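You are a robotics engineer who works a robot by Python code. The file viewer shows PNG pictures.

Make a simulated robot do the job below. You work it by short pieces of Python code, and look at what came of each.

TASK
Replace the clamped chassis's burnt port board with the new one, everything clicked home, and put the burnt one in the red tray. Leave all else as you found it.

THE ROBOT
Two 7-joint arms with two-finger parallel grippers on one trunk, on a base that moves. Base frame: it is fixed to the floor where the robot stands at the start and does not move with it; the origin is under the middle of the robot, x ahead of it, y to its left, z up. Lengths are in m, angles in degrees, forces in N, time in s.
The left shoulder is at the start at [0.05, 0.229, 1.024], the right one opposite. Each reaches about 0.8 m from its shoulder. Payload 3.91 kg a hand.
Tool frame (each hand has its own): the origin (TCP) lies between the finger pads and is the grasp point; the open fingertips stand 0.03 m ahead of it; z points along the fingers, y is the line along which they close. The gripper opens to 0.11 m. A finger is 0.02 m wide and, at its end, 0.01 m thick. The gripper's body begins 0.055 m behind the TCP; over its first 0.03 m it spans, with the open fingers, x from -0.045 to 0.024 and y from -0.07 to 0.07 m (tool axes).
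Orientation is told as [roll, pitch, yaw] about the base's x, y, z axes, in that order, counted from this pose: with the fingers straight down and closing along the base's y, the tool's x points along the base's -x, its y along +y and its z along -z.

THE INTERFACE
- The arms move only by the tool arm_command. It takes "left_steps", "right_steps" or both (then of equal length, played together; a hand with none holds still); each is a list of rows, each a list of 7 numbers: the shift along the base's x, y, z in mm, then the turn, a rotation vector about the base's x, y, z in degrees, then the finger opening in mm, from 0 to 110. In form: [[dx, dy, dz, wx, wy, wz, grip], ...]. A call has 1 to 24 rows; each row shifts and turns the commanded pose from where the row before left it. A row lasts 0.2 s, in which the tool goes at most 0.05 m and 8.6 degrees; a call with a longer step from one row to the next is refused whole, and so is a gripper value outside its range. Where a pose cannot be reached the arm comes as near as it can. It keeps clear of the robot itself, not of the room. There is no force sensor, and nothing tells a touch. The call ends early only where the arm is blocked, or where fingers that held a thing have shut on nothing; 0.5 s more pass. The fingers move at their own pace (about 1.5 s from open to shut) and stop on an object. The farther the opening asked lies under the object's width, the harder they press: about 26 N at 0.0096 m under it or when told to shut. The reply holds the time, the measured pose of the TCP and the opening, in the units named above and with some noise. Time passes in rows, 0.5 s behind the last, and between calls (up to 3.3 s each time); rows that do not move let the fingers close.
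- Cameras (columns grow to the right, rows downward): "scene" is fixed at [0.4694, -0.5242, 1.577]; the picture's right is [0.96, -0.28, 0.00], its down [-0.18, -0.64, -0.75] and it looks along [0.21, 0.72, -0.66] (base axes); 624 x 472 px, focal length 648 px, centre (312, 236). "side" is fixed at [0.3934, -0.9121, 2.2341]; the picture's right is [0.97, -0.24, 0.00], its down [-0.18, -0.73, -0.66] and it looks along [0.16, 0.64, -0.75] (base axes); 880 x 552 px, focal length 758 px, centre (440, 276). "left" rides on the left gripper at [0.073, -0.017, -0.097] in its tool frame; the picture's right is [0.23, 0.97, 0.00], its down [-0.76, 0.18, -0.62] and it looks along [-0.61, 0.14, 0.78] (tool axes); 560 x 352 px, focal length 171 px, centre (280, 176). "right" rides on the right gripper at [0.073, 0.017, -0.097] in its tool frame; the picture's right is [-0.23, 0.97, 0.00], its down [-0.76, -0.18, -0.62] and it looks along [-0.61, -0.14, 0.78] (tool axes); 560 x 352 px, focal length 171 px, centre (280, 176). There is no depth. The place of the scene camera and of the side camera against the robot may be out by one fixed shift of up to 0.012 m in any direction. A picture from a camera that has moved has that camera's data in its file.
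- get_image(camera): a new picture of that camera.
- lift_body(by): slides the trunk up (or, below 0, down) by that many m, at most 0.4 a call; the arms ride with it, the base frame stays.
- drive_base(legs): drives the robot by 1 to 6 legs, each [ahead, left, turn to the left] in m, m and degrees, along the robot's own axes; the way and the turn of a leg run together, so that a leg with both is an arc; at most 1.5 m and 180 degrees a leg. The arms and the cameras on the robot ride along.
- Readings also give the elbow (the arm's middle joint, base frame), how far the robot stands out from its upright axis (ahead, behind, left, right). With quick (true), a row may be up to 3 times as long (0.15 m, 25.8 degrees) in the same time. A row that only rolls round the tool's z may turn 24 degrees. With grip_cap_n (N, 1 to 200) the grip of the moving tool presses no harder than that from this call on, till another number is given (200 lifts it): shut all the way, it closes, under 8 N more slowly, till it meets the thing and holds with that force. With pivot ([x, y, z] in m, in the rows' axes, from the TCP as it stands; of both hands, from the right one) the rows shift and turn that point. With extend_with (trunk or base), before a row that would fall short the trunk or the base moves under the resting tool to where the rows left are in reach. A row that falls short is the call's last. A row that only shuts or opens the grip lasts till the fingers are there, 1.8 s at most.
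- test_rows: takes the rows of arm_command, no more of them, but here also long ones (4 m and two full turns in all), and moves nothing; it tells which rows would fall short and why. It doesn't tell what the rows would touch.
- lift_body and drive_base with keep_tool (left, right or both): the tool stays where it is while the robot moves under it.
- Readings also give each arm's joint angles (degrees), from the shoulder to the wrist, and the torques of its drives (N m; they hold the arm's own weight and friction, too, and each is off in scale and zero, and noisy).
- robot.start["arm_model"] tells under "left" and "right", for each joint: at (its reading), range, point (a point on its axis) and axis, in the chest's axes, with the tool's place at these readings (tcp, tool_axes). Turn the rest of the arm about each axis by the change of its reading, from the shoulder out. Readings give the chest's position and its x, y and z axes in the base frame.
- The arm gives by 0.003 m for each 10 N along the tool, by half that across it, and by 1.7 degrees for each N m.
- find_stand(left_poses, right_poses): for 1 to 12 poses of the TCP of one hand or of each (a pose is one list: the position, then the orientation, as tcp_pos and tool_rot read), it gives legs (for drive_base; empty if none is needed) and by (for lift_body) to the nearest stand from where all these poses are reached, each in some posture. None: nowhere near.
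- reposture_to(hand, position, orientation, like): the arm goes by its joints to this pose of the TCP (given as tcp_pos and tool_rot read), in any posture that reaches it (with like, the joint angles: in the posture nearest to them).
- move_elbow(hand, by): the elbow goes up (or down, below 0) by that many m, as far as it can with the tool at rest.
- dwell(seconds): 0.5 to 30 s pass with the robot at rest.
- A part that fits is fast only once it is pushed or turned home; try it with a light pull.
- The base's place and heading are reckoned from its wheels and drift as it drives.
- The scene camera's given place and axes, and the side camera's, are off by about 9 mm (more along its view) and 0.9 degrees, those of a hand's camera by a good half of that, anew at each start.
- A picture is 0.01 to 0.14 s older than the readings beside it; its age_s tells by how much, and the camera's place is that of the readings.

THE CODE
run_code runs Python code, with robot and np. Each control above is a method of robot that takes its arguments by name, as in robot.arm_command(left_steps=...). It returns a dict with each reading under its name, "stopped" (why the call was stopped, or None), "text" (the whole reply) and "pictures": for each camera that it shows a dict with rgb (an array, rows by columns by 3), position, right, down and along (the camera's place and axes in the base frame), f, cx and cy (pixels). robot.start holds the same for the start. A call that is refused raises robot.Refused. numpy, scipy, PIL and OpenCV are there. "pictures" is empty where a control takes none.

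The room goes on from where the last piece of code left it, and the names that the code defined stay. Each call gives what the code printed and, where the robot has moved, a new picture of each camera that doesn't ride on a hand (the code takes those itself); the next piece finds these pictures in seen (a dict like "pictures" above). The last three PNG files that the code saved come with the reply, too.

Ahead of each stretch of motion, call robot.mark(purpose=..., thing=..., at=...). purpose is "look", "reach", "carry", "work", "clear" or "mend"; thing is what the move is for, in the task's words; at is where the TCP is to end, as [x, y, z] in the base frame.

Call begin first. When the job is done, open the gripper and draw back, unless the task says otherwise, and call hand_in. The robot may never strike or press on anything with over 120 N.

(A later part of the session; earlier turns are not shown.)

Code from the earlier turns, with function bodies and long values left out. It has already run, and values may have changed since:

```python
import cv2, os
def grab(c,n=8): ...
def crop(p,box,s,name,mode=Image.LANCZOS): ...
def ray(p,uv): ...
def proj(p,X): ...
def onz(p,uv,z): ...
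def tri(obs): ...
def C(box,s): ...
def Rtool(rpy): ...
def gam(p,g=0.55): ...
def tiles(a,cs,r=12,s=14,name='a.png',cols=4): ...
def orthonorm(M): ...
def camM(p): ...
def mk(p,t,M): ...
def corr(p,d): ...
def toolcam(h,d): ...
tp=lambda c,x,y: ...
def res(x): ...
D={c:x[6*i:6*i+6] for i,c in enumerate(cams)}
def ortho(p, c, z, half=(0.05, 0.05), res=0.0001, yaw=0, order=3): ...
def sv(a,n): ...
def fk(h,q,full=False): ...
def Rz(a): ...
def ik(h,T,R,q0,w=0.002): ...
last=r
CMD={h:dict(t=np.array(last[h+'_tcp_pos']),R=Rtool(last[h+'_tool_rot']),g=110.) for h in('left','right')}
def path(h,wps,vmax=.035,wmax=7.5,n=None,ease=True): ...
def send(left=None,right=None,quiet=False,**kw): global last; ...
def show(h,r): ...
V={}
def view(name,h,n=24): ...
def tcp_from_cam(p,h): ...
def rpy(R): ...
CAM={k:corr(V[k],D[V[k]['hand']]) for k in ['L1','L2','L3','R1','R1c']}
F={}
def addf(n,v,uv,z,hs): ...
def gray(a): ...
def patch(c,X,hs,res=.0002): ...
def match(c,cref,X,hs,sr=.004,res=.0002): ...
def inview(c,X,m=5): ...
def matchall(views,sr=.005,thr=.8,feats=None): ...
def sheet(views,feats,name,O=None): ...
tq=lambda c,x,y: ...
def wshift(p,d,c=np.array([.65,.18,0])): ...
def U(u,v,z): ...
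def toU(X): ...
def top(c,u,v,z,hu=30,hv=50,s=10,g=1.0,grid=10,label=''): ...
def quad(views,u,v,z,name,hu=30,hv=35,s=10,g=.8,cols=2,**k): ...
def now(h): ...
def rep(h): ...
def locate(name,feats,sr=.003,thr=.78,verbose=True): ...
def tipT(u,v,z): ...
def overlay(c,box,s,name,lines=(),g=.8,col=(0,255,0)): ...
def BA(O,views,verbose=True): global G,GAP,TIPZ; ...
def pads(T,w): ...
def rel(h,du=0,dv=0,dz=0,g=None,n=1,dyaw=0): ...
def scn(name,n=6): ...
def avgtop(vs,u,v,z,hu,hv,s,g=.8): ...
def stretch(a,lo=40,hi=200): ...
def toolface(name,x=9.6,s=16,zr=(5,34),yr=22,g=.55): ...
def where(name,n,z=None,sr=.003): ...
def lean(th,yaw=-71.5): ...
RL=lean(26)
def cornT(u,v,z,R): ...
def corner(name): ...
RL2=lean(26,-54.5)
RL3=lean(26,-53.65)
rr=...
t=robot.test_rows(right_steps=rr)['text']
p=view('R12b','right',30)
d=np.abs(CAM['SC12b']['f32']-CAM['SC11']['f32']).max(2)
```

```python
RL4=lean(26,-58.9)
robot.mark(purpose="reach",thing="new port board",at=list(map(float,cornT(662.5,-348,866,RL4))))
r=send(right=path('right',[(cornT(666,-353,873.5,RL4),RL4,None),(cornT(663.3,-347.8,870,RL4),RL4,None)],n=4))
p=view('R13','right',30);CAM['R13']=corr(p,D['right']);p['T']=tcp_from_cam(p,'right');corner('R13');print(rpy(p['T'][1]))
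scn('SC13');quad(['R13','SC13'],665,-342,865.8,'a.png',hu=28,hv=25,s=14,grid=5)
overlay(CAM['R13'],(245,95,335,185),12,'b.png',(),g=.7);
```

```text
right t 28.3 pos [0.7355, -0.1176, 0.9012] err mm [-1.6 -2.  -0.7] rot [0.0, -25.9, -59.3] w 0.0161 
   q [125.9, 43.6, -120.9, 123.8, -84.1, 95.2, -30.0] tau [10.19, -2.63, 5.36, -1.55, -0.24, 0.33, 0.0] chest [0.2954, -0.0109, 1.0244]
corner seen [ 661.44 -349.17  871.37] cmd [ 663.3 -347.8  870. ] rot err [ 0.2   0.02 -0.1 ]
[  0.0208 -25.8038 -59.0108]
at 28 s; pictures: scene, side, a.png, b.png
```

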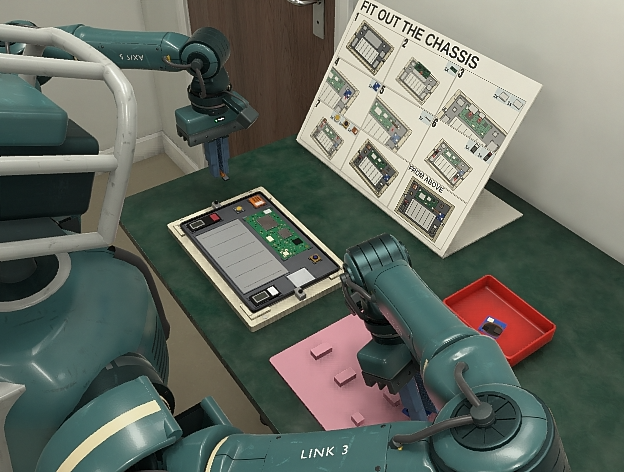

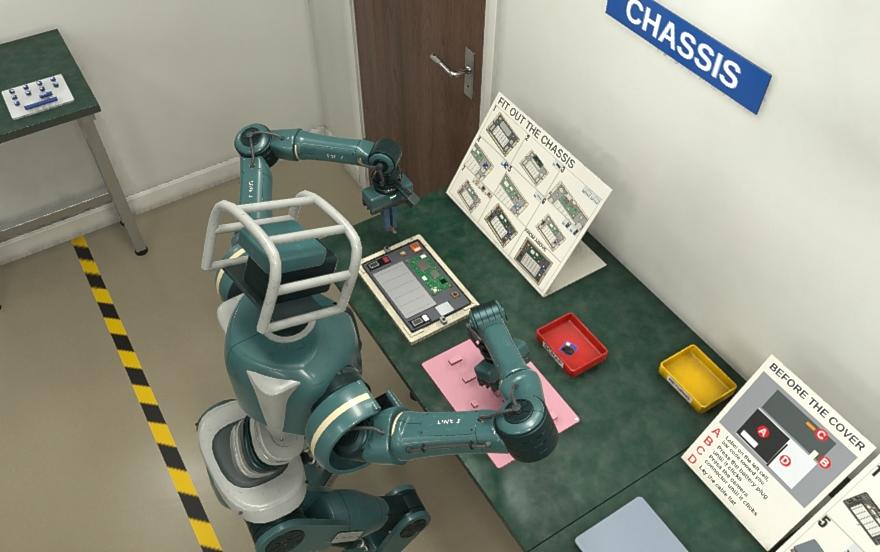

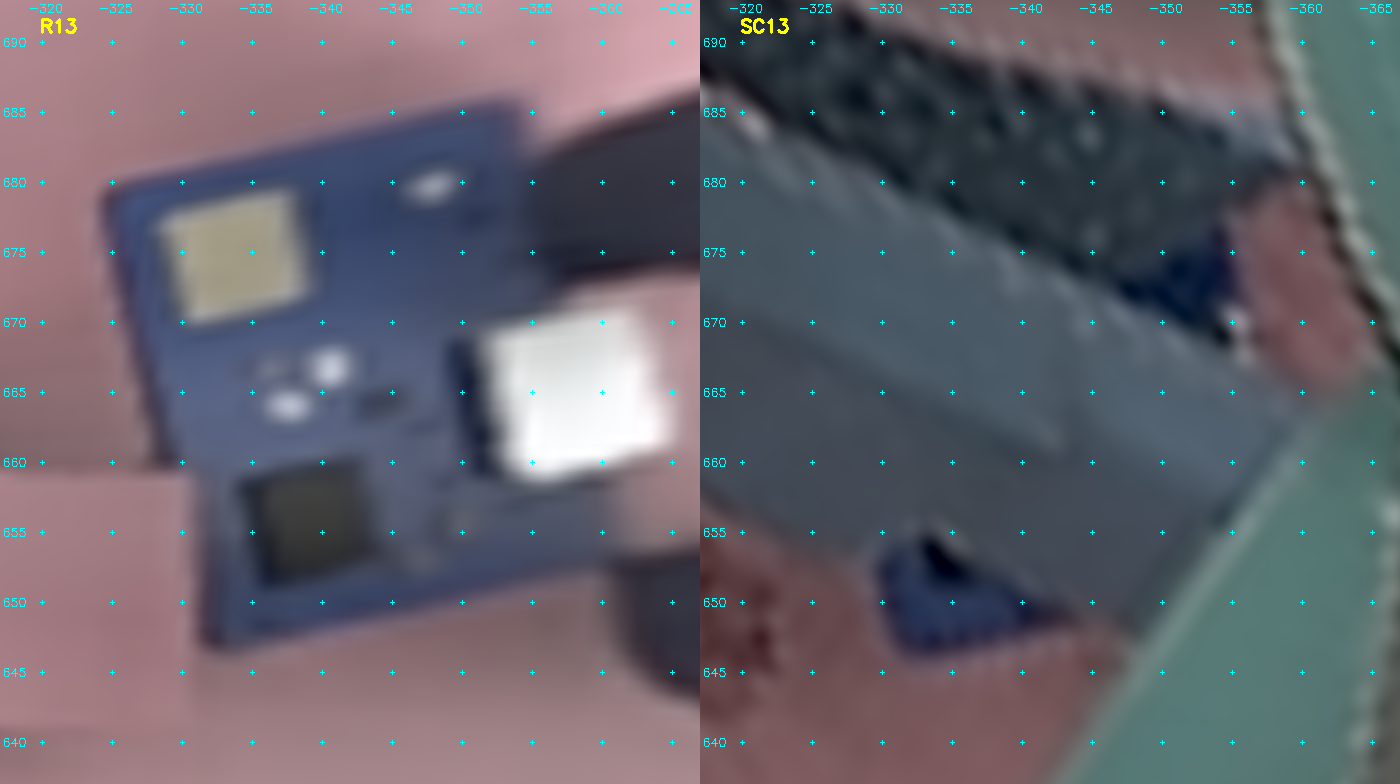

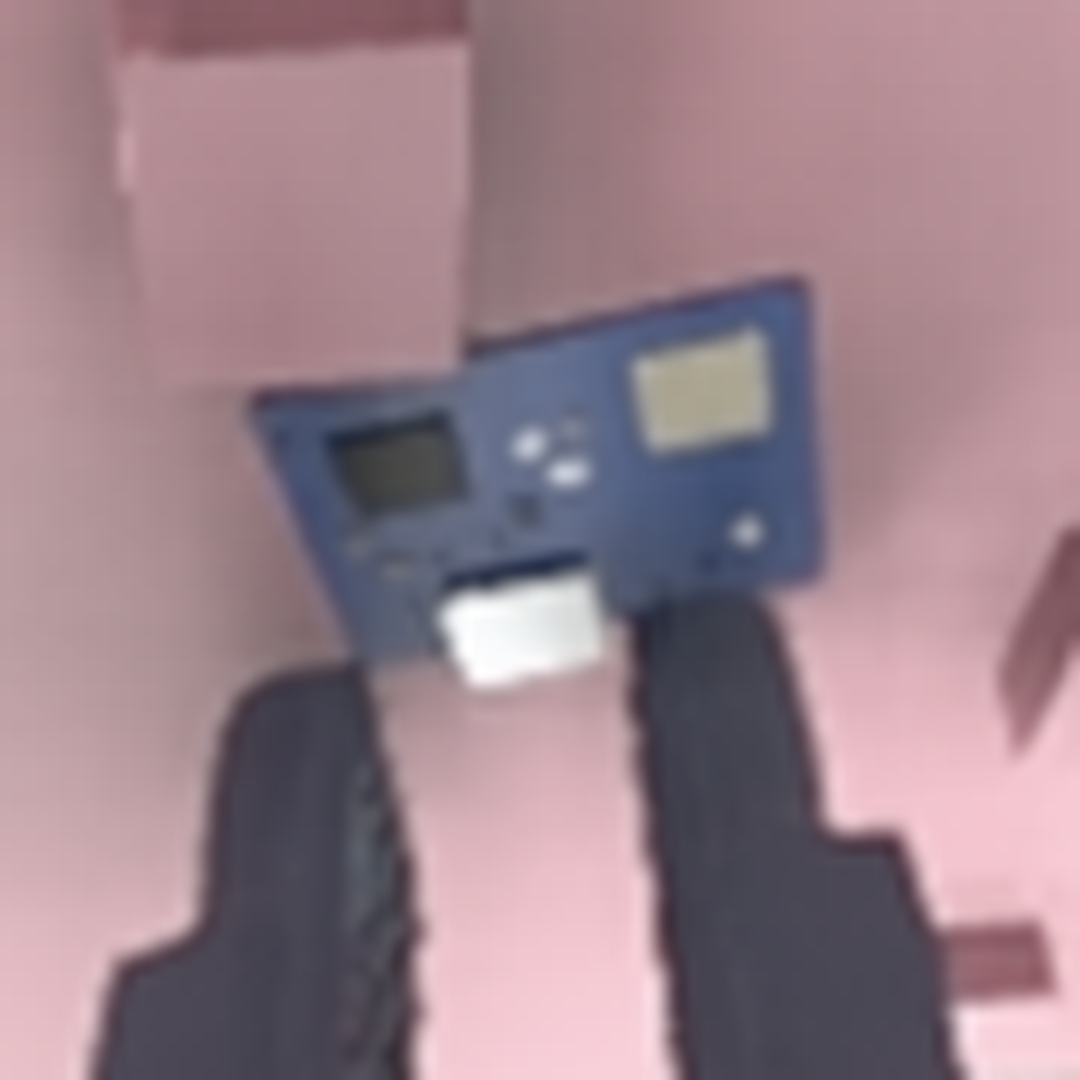

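```python
r=send(right=rel('right',2.1,0.7,-2)+rel('right',0,0,-3.2,n=2))
p=view('R14','right',30);CAM['R14']=corr(p,D['right']);p['T']=tcp_from_cam(p,'right');corner('R14');print(rpy(p['T'][1]))
def asif(name,ref='R9'):
    CAM[name+'@']=dict(CAM[ref],f32=V[name]['f32'],rgb=V[name]['rgb']);return name+'@'
quad([asif('R14'),'R9'],670,-68,876.5,'a.png',hu=25,hv=25,s=14,grid=5)
overlay(CAM['R14'],(245,95,335,185),12,'b.png',(),g=.7);
```

```text
right t 29.1 pos [0.7386, -0.116, 0.8982] err mm [-0.3 -1.8  1.5] rot [0.2, -25.9, -59.2] w 0.0161 
   q [125.3, 43.2, -121.1, 123.0, -84.6, 94.9, -30.1] tau [8.51, -2.74, 4.05, -1.18, -0.22, -0.13, 0.11] chest [0.2952, -0.0109, 1.0245]
corner seen [ 664.87 -347.26  867.28] cmd [ 665.4 -347.1  864.8] rot err [ 0.05 -0.1  -0.15]
[  0.1152 -25.9728 -59.1047]
at 29 s; pictures: scene, side, a.png, b.png
```

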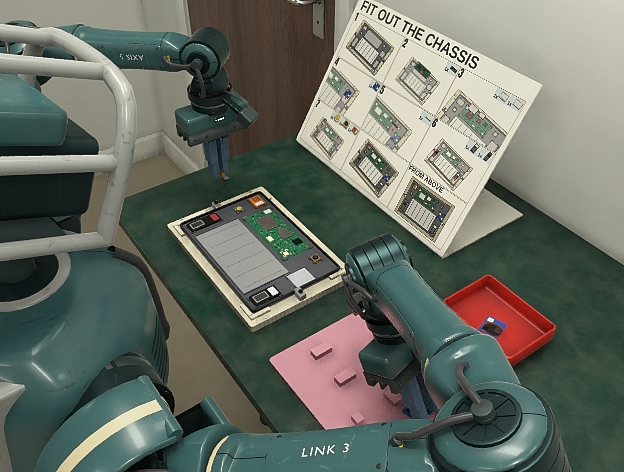

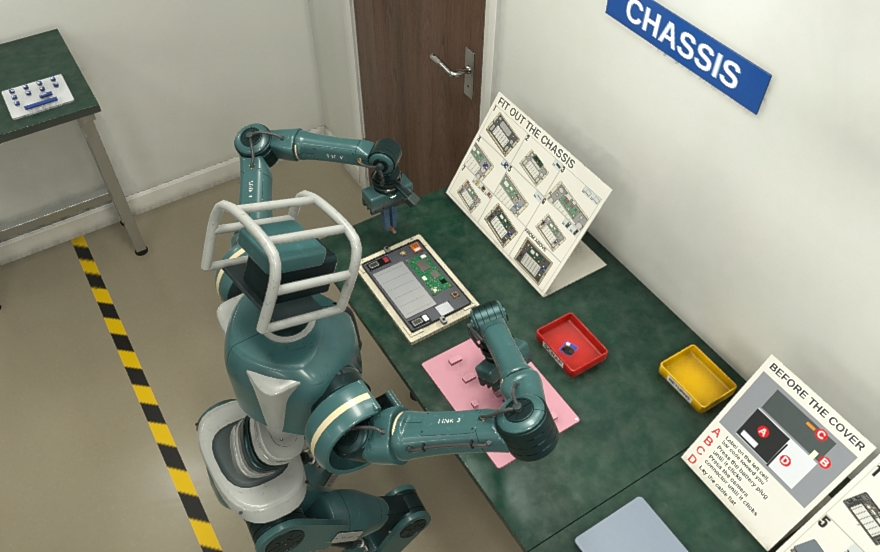

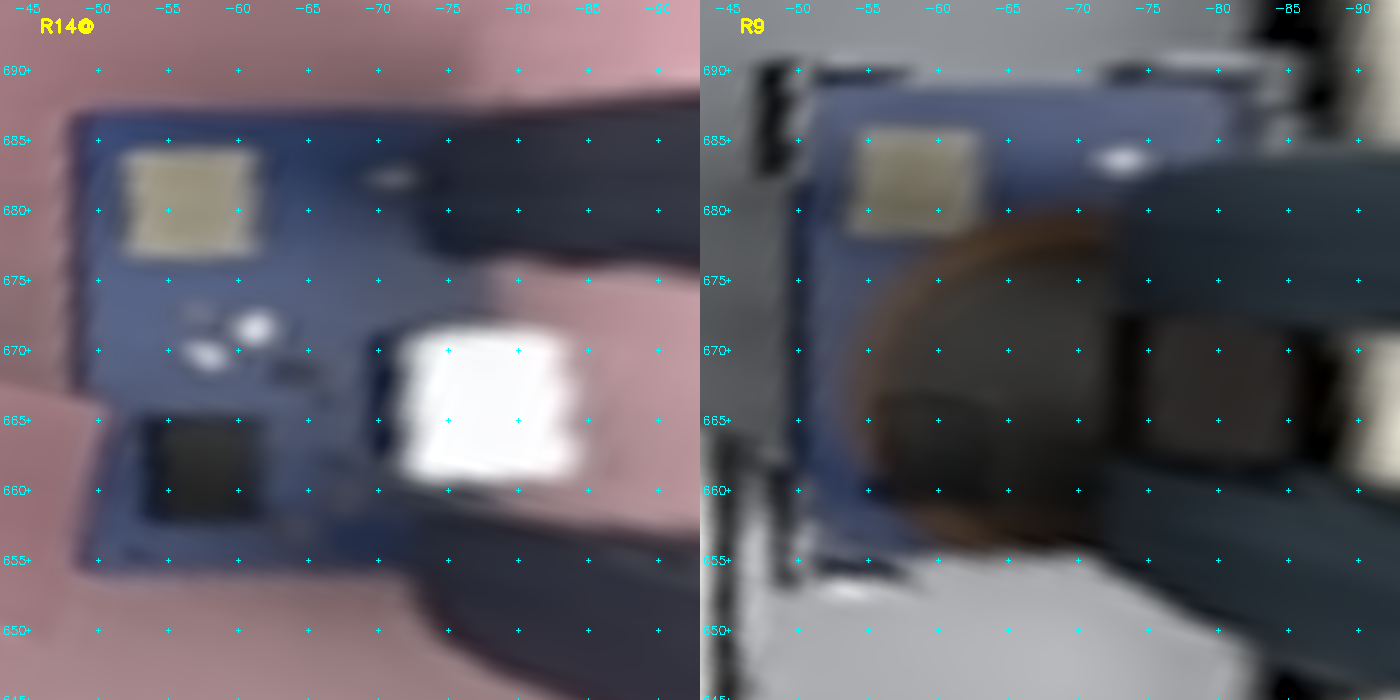

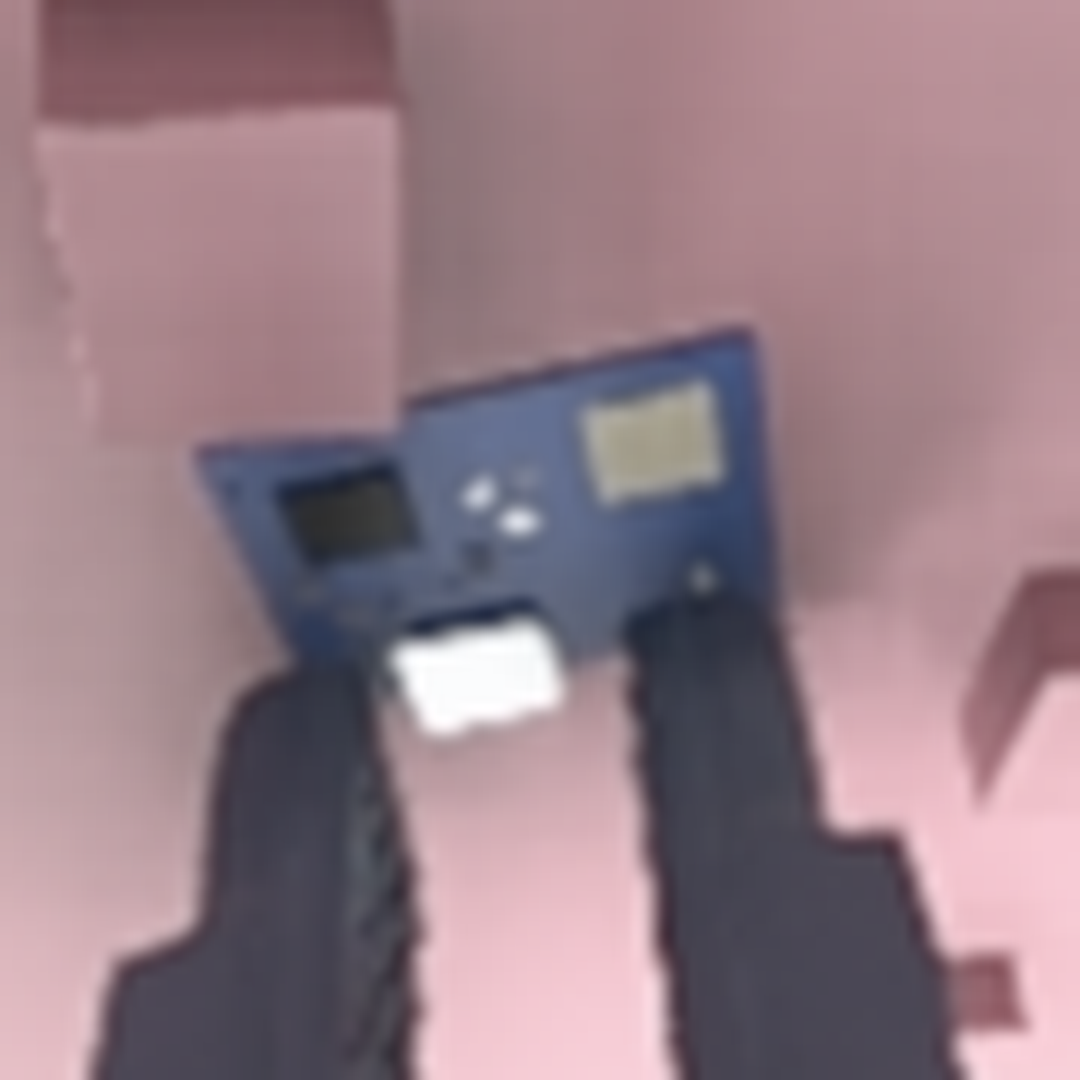

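```python
r=send(right=rel('right',-1.2,-0.2,0,g=0)+rel('right',g=0),grip_cap_n=15)
p=view('R15','right',30);CAM['R15']=corr(p,D['right']);p['T']=tcp_from_cam(p,'right');corner('R15');print(rpy(p['T'][1]))
quad([asif('R15'),'R9'],670,-68,876.5,'a.png',hu=25,hv=25,s=14,grid=5)
overlay(CAM['R15'],(245,95,335,185),12,'b.png',(),g=.7);
```

```text
right t 29.8 pos [0.7386, -0.1171, 0.8989] err mm [ 0.8 -2.3  2.2] rot [0.0, -26.3, -59.1] w 0.0093 
   q [125.3, 43.0, -121.1, 123.3, -84.6, 95.2, -29.8] tau [9.36, -2.11, 4.58, -1.47, 0.08, 0.13, -0.02] chest [0.2953, -0.0109, 1.0244]
corner seen [ 664.15 -350.19  867.55] cmd [ 664.2 -347.3  864.8] rot err [-0.29 -0.05 -0.02]
[ -0.0187 -26.2939 -58.9073]
at 30 s; pictures: scene, side, a.png, b.png
```

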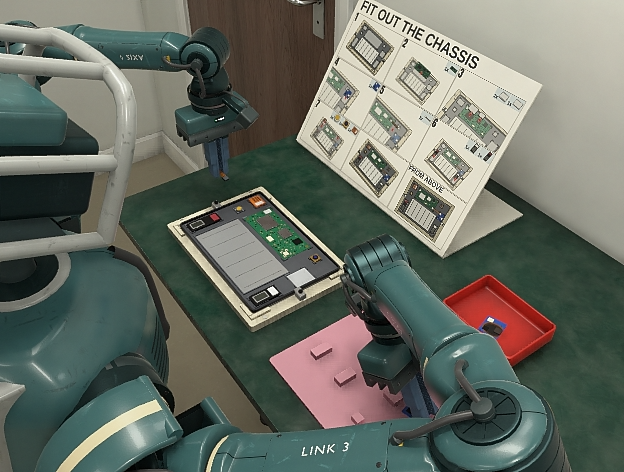

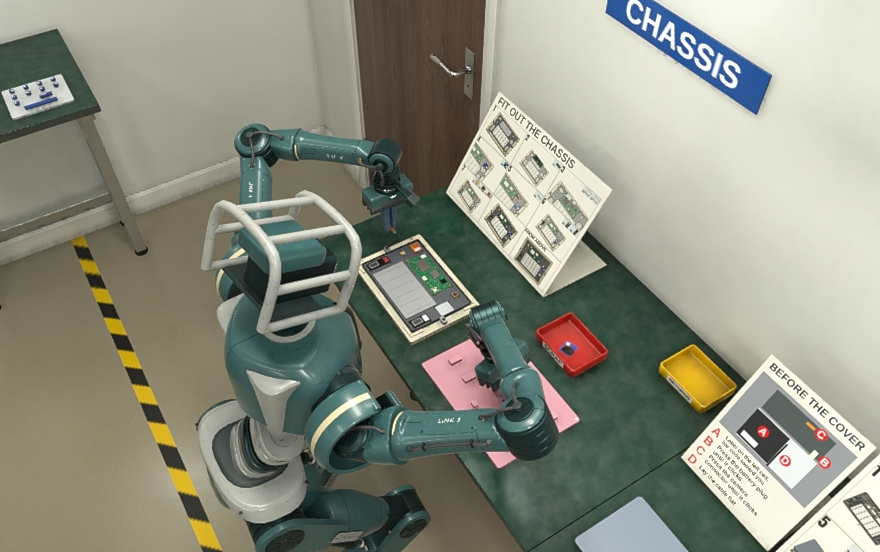

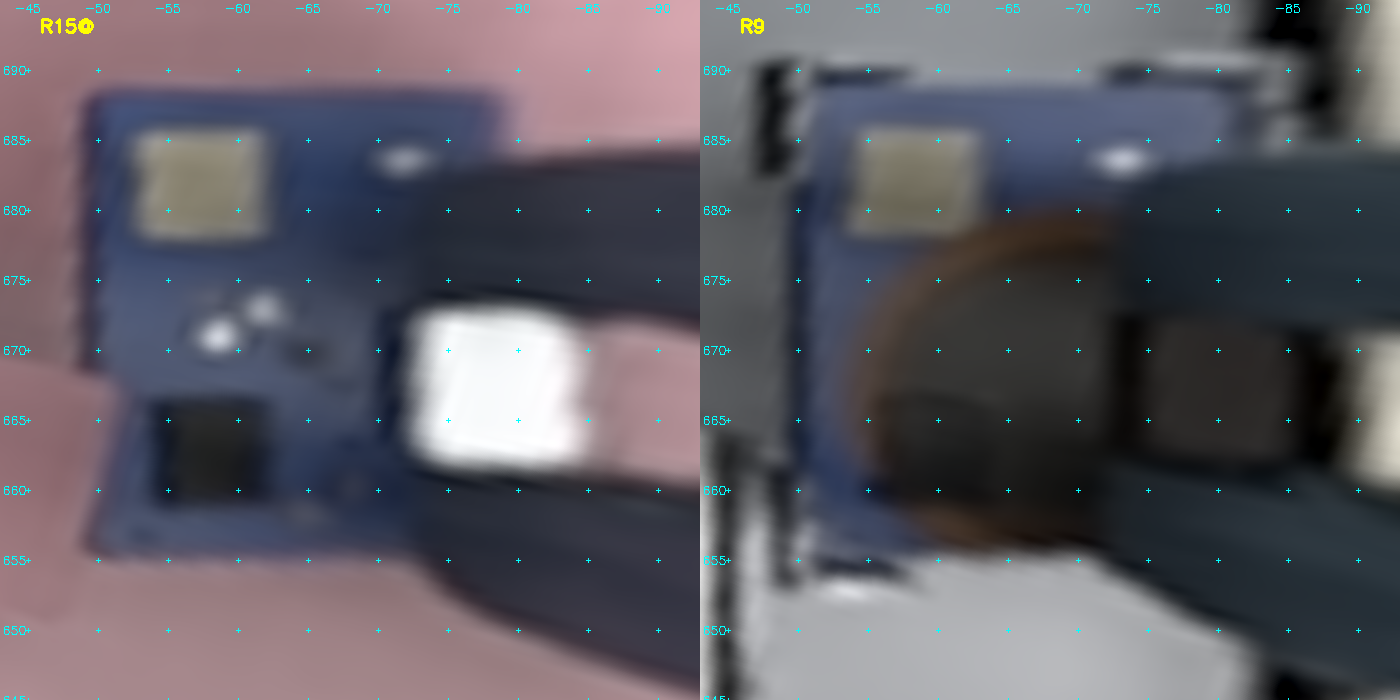

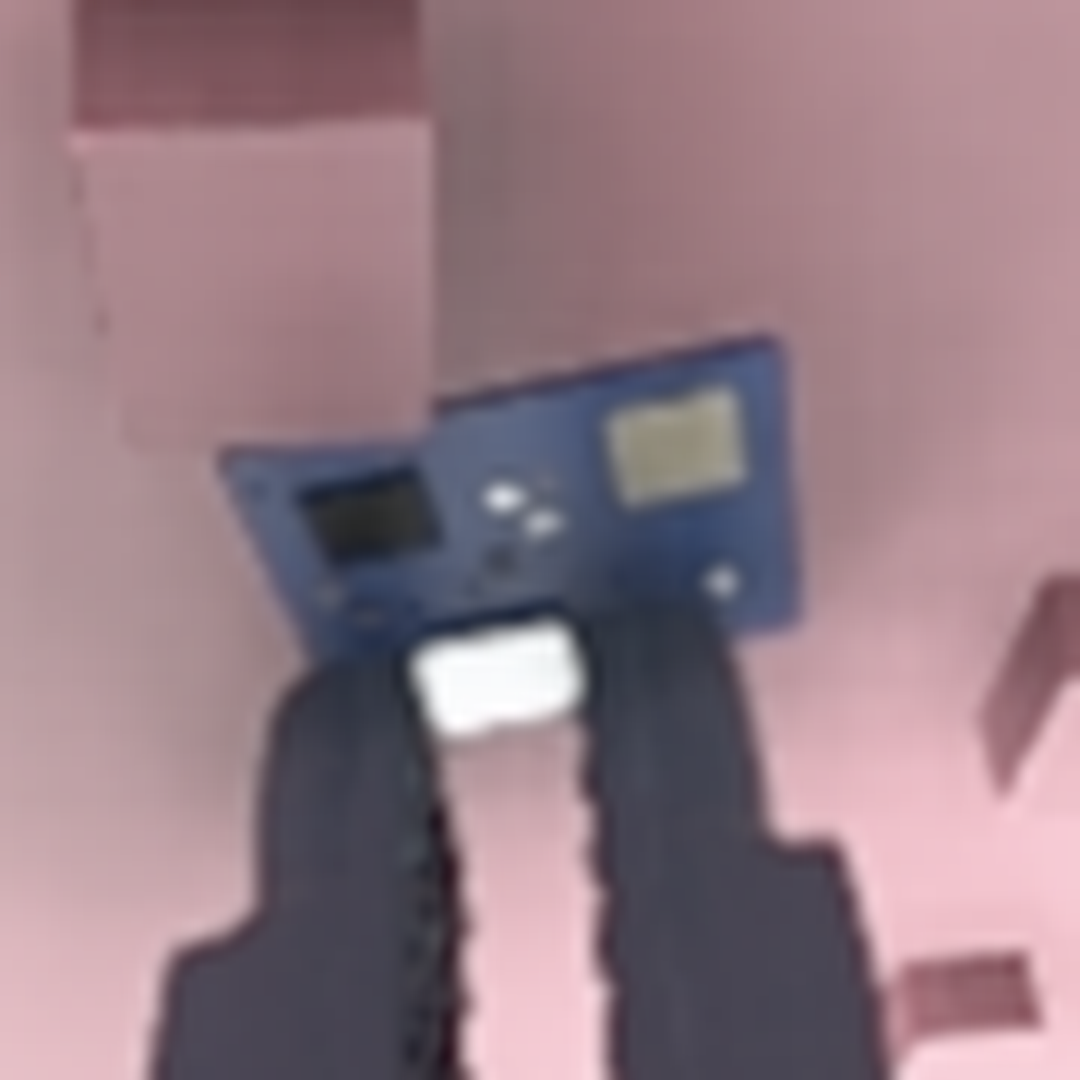

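```python
rr=rel('right',0,0,6)
c0=dict(CMD['right']);CMD['right']['t']=c0['t']+[0,0,.006]
rr+=path('right',[(cornT(664,-343,893,RL4),RL4,None),(cornT(665,-300,908,RL4),RL4,None),(cornT(668,-105,908,RL),RL,None),(cornT(668,-75,897,RL),RL,None),(cornT(668,-73,883,RL),RL,None)],vmax=.03)
CMD['right']=c0
t=robot.test_rows(right_steps=rr)['text'];print(len(rr),t)
if 'every row' in t:
    robot.mark(purpose="carry",thing="new port board",at=list(map(float,cornT(667.8,-72.7,876.5,RL))))
    r=send(right=rr)
    for n in ['cam','goldR','spkR','spk2R','sockA']:F[n+'9']=[F[n][0].copy(),F[n][1],'R9']
    RF9=[n+'9' for n in ['cam','goldR','spkR','spk2R','sockA']]
    view('R16','right',30);locate('R16',RF9);corner('R16')
    quad([asif('R16'),'R9',asif('R15'),'R16'],670,-68,876.5,'a.png',hu=25,hv=25,s=14,grid=5)
    overlay(CAM['R16'],(245,95,335,185),12,'b.png',(),g=.7);print(r['left_gripper_width'])
```

```text
13 every row is in reach
right t 32.9 pos [0.6556, 0.1474, 0.9116] err mm [ 0.4  0.5 -3.3] rot [-0.1, -26.0, -71.5] w 0.0088 
   q [118.0, -7.9, -110.3, 81.4, -61.7, 98.6, -9.6] tau [13.27, 3.24, 5.24, -1.98, -0.1, 0.21, 0.05] chest [0.296, -0.0113, 1.0237]
R16 tip seen [668.04 -80.04 884.68] read [668.66 -81.09 886.43] cmd [668.   -81.67 888.04] rpy [ -0.13 -26.01 -71.41] [('cam9', 0.07), ('goldR9', 0.14), ('spkR9', 0.1), ('spk2R9', 0.09), ('sockA9', 0.36)]
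corner seen [668.03 -71.37 879.64] cmd [668. -73. 883.] rot err [-0.01  0.12  0.04]
0.0059
at 33 s; pictures: scene, side, a.png, b.png
```

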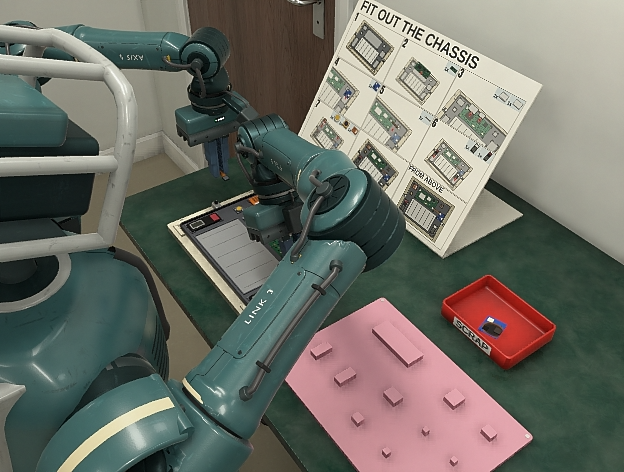

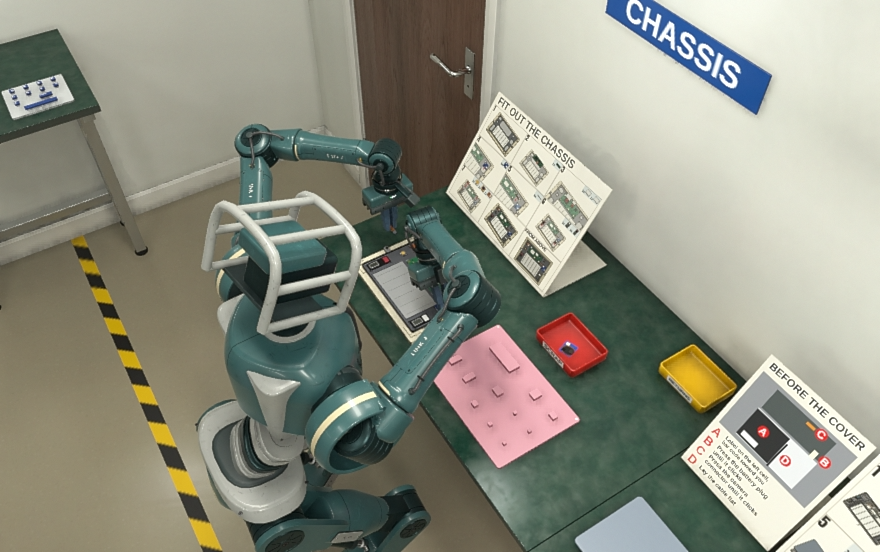

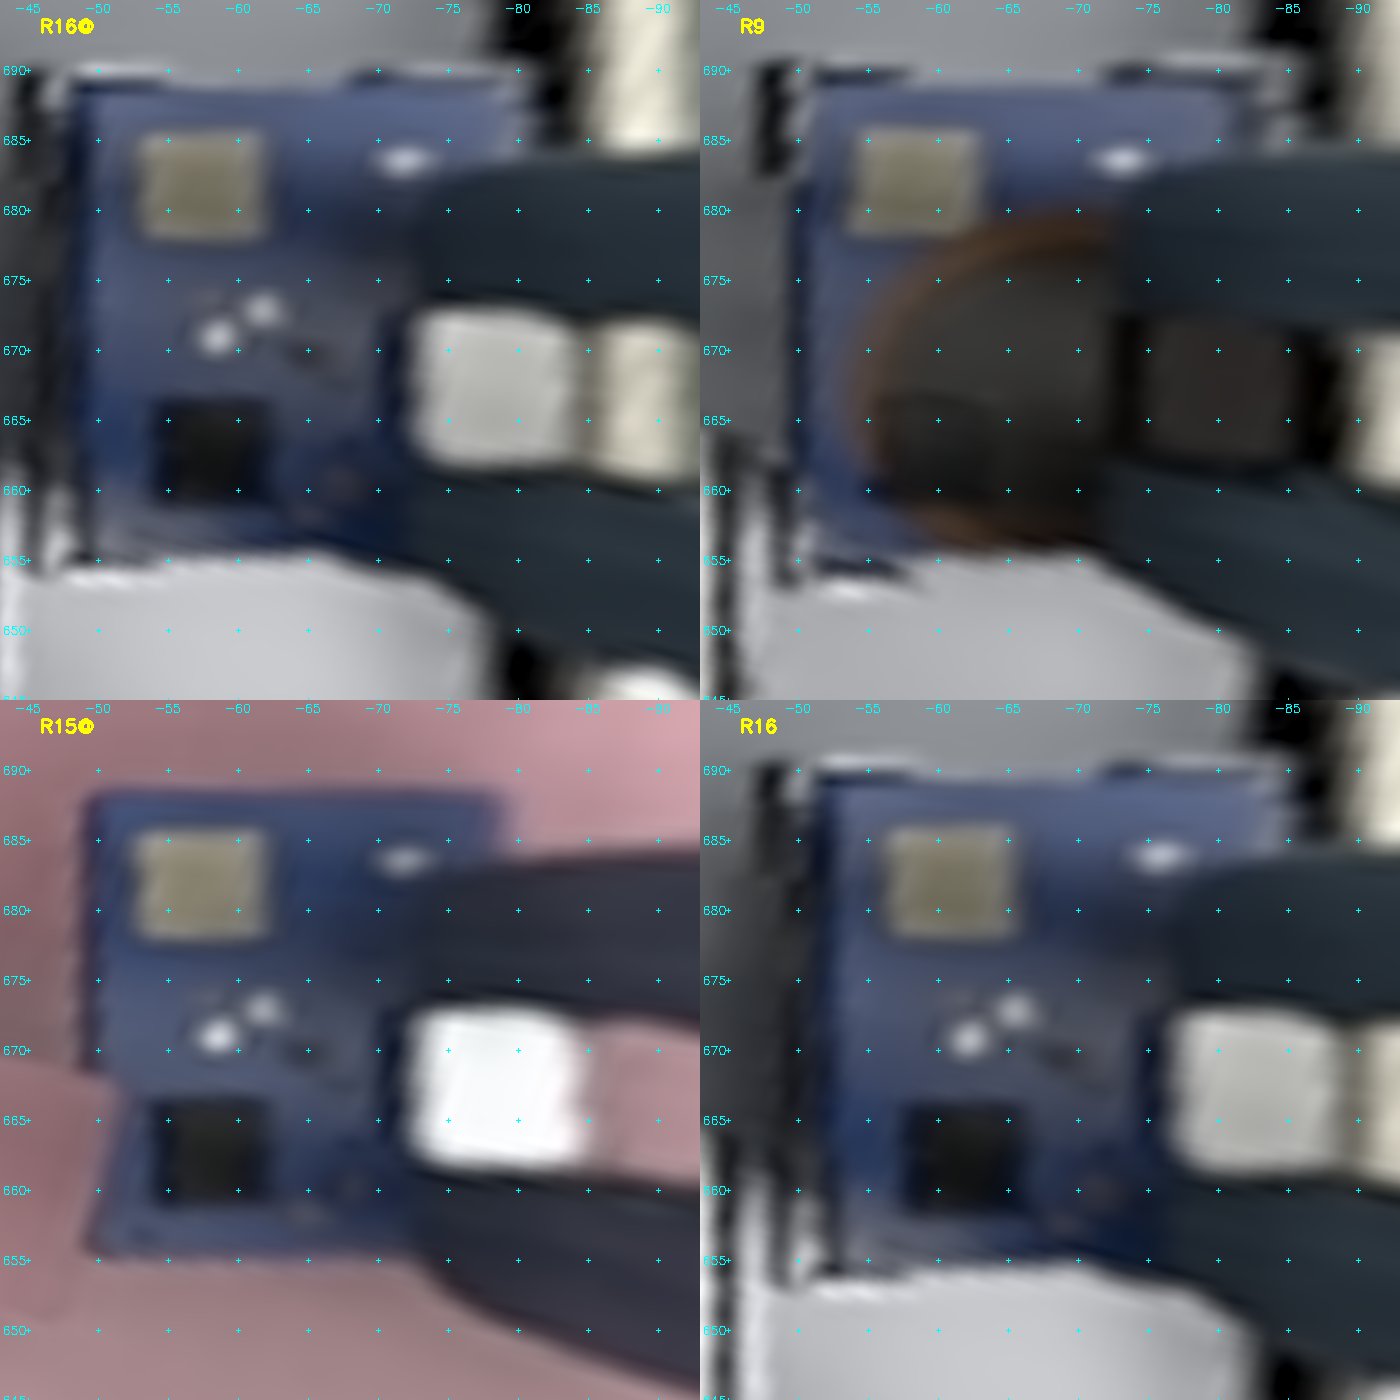

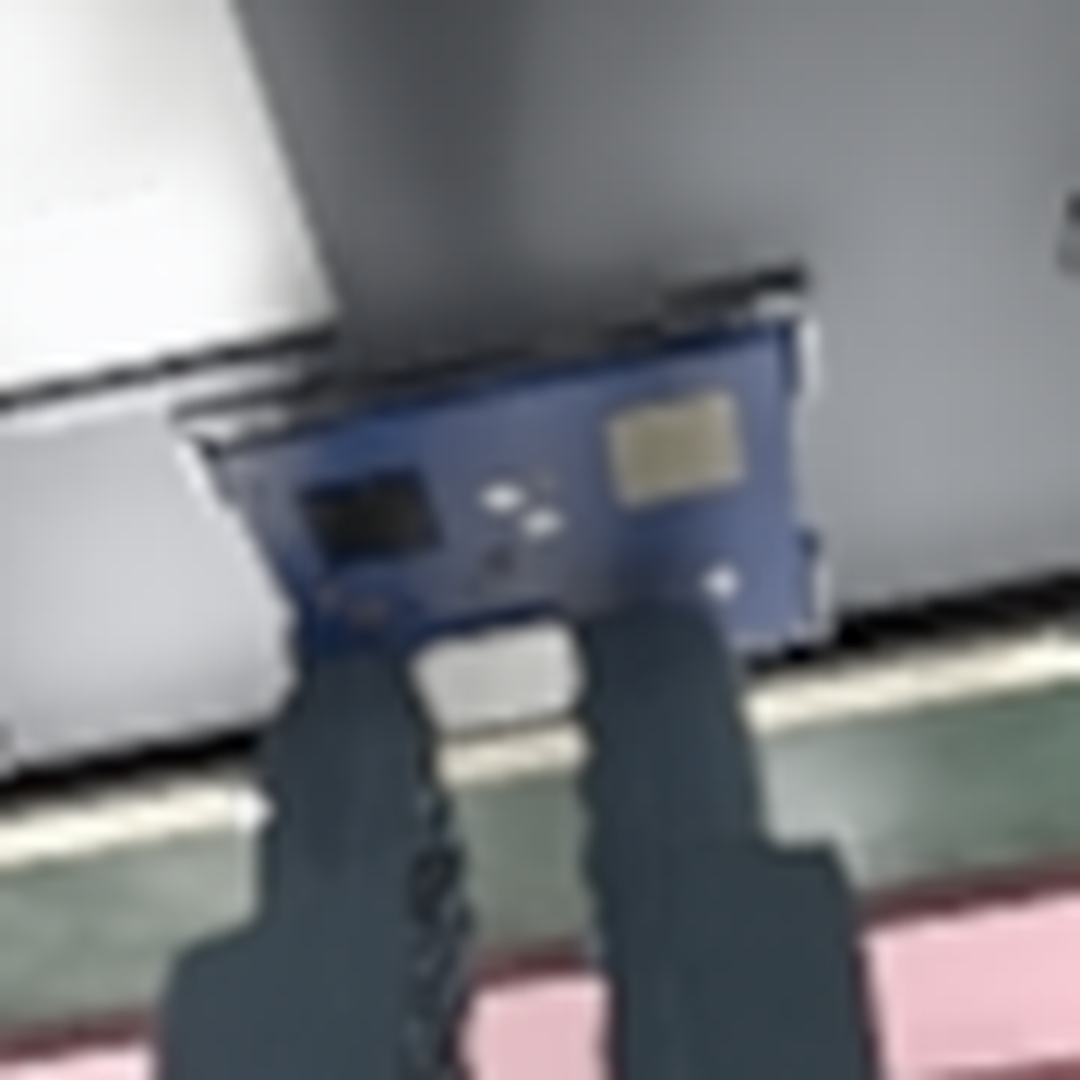

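```python
view('R16b','right',20);locate('R16b',RF9);c=corner('R16b')
r=send(right=rel('right',667.8-c[0],-72.4-c[1],0)+rel('right',0,0,878.4-c[2]))
view('R17','right',30);locate('R17',RF9);corner('R17')
quad([asif('R17'),'R9',asif('R15'),'R17'],670,-68,876.5,'a.png',hu=25,hv=25,s=14,grid=5)
```

```text
R16b tip seen [668.04 -80.04 884.68] read [668.66 -81.09 886.43] cmd [668.   -81.67 888.04] rpy [ -0.13 -26.01 -71.41] [('cam9', 0.07), ('goldR9', 0.14), ('spkR9', 0.1), ('spk2R9', 0.09), ('sockA9', 0.36)]
corner seen [668.03 -71.37 879.65] cmd [668. -73. 883.] rot err [-0.01  0.12  0.04]
right t 33.4 pos [0.6536, 0.1476, 0.9125] err mm [-1.8  1.7 -1.1] rot [0.0, -25.9, -71.5] w 0.0088 
   q [118.2, -7.8, -110.2, 81.7, -61.7, 98.6, -9.6] tau [12.5, 3.73, 4.82, -2.73, -0.1, 0.49, -0.03] chest [0.296, -0.0112, 1.0237]
R17 tip seen [667.44 -80.36 885.83] read [667.06 -80.85 886.68] cmd [667.77 -82.7  886.79] rpy [ -0.13 -25.84 -71.39] [('cam9', 0.07), ('goldR9', 0.08), ('spkR9', 0.07), ('spk2R9', 0.05), ('sockA9', 0.16)]
corner seen [667.42 -71.68 880.81] cmd [667.77 -74.03 881.75] rot err [0.16 0.12 0.06]
at 33 s; pictures: scene, side, a.png
```

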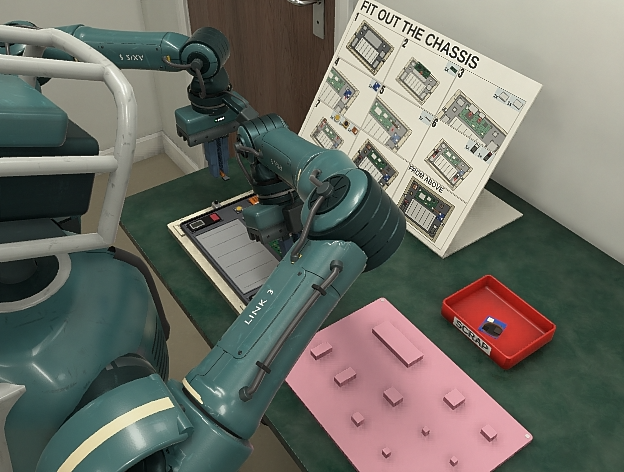

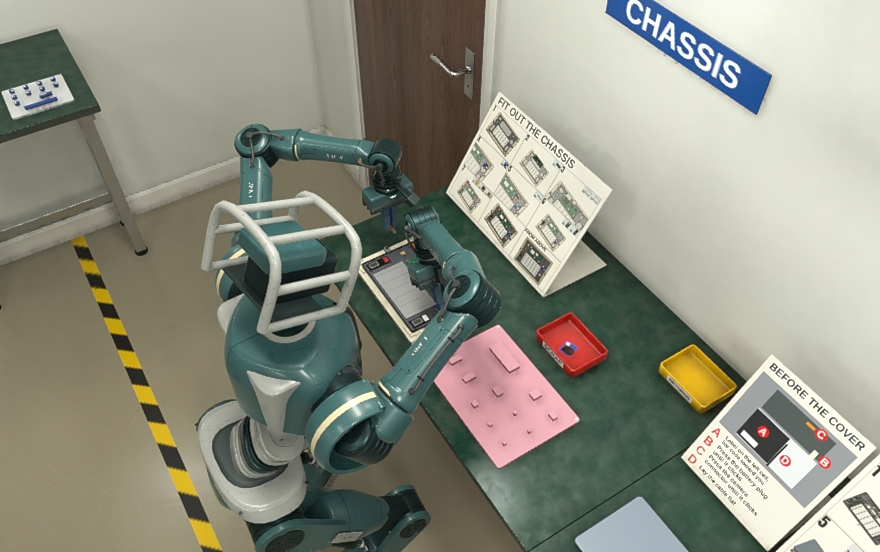

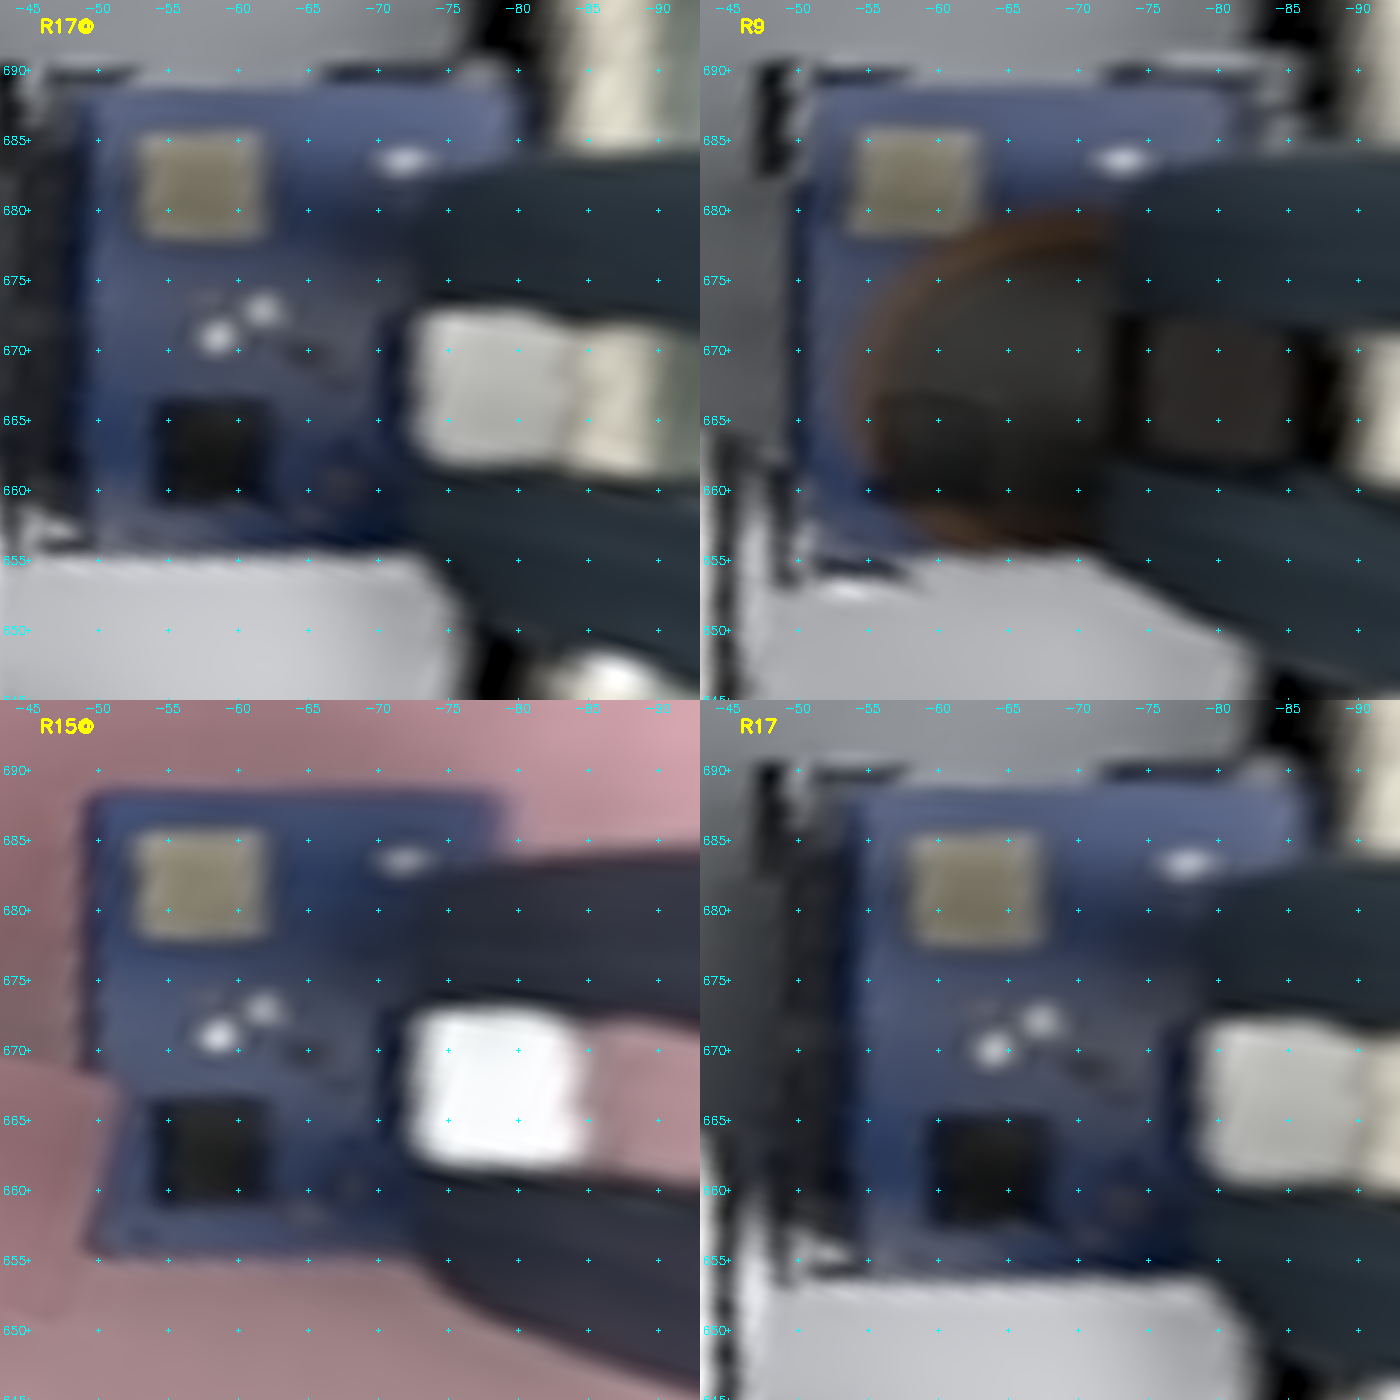

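```python
r=send(right=rel('right',0.3,0,-2.4,n=2)+rel('right',n=2))
view('R18','right',30);locate('R18',RF9);corner('R18')
quad([asif('R18'),'R9',asif('R15'),'R18'],670,-68,876.5,'a.png',hu=25,hv=25,s=14,grid=5)
```

```text
right t 34.3 pos [0.6543, 0.1469, 0.9115] err mm [-1.3  0.9  0.3] rot [0.0, -25.9, -71.5] w 0.0088 
   q [118.0, -7.8, -110.3, 81.7, -61.8, 98.4, -9.5] tau [12.43, 2.54, 5.2, -2.21, -0.05, 0.43, -0.01] chest [0.296, -0.0112, 1.0237]
R18 tip seen [667.68 -80.64 884.02] read [667.77 -82.02 884.5 ] cmd [668.07 -82.7  884.39] rpy [ -0.06 -25.94 -71.37] [('cam9', 0.12), ('goldR9', 0.04), ('spkR9', 0.05), ('spk2R9', 0.09), ('sockA9', 0.3)]
corner seen [667.66 -71.97 878.99] cmd [668.07 -74.03 879.35] rot err [0.06 0.05 0.1 ]
at 34 s; pictures: scene, side, a.png
```

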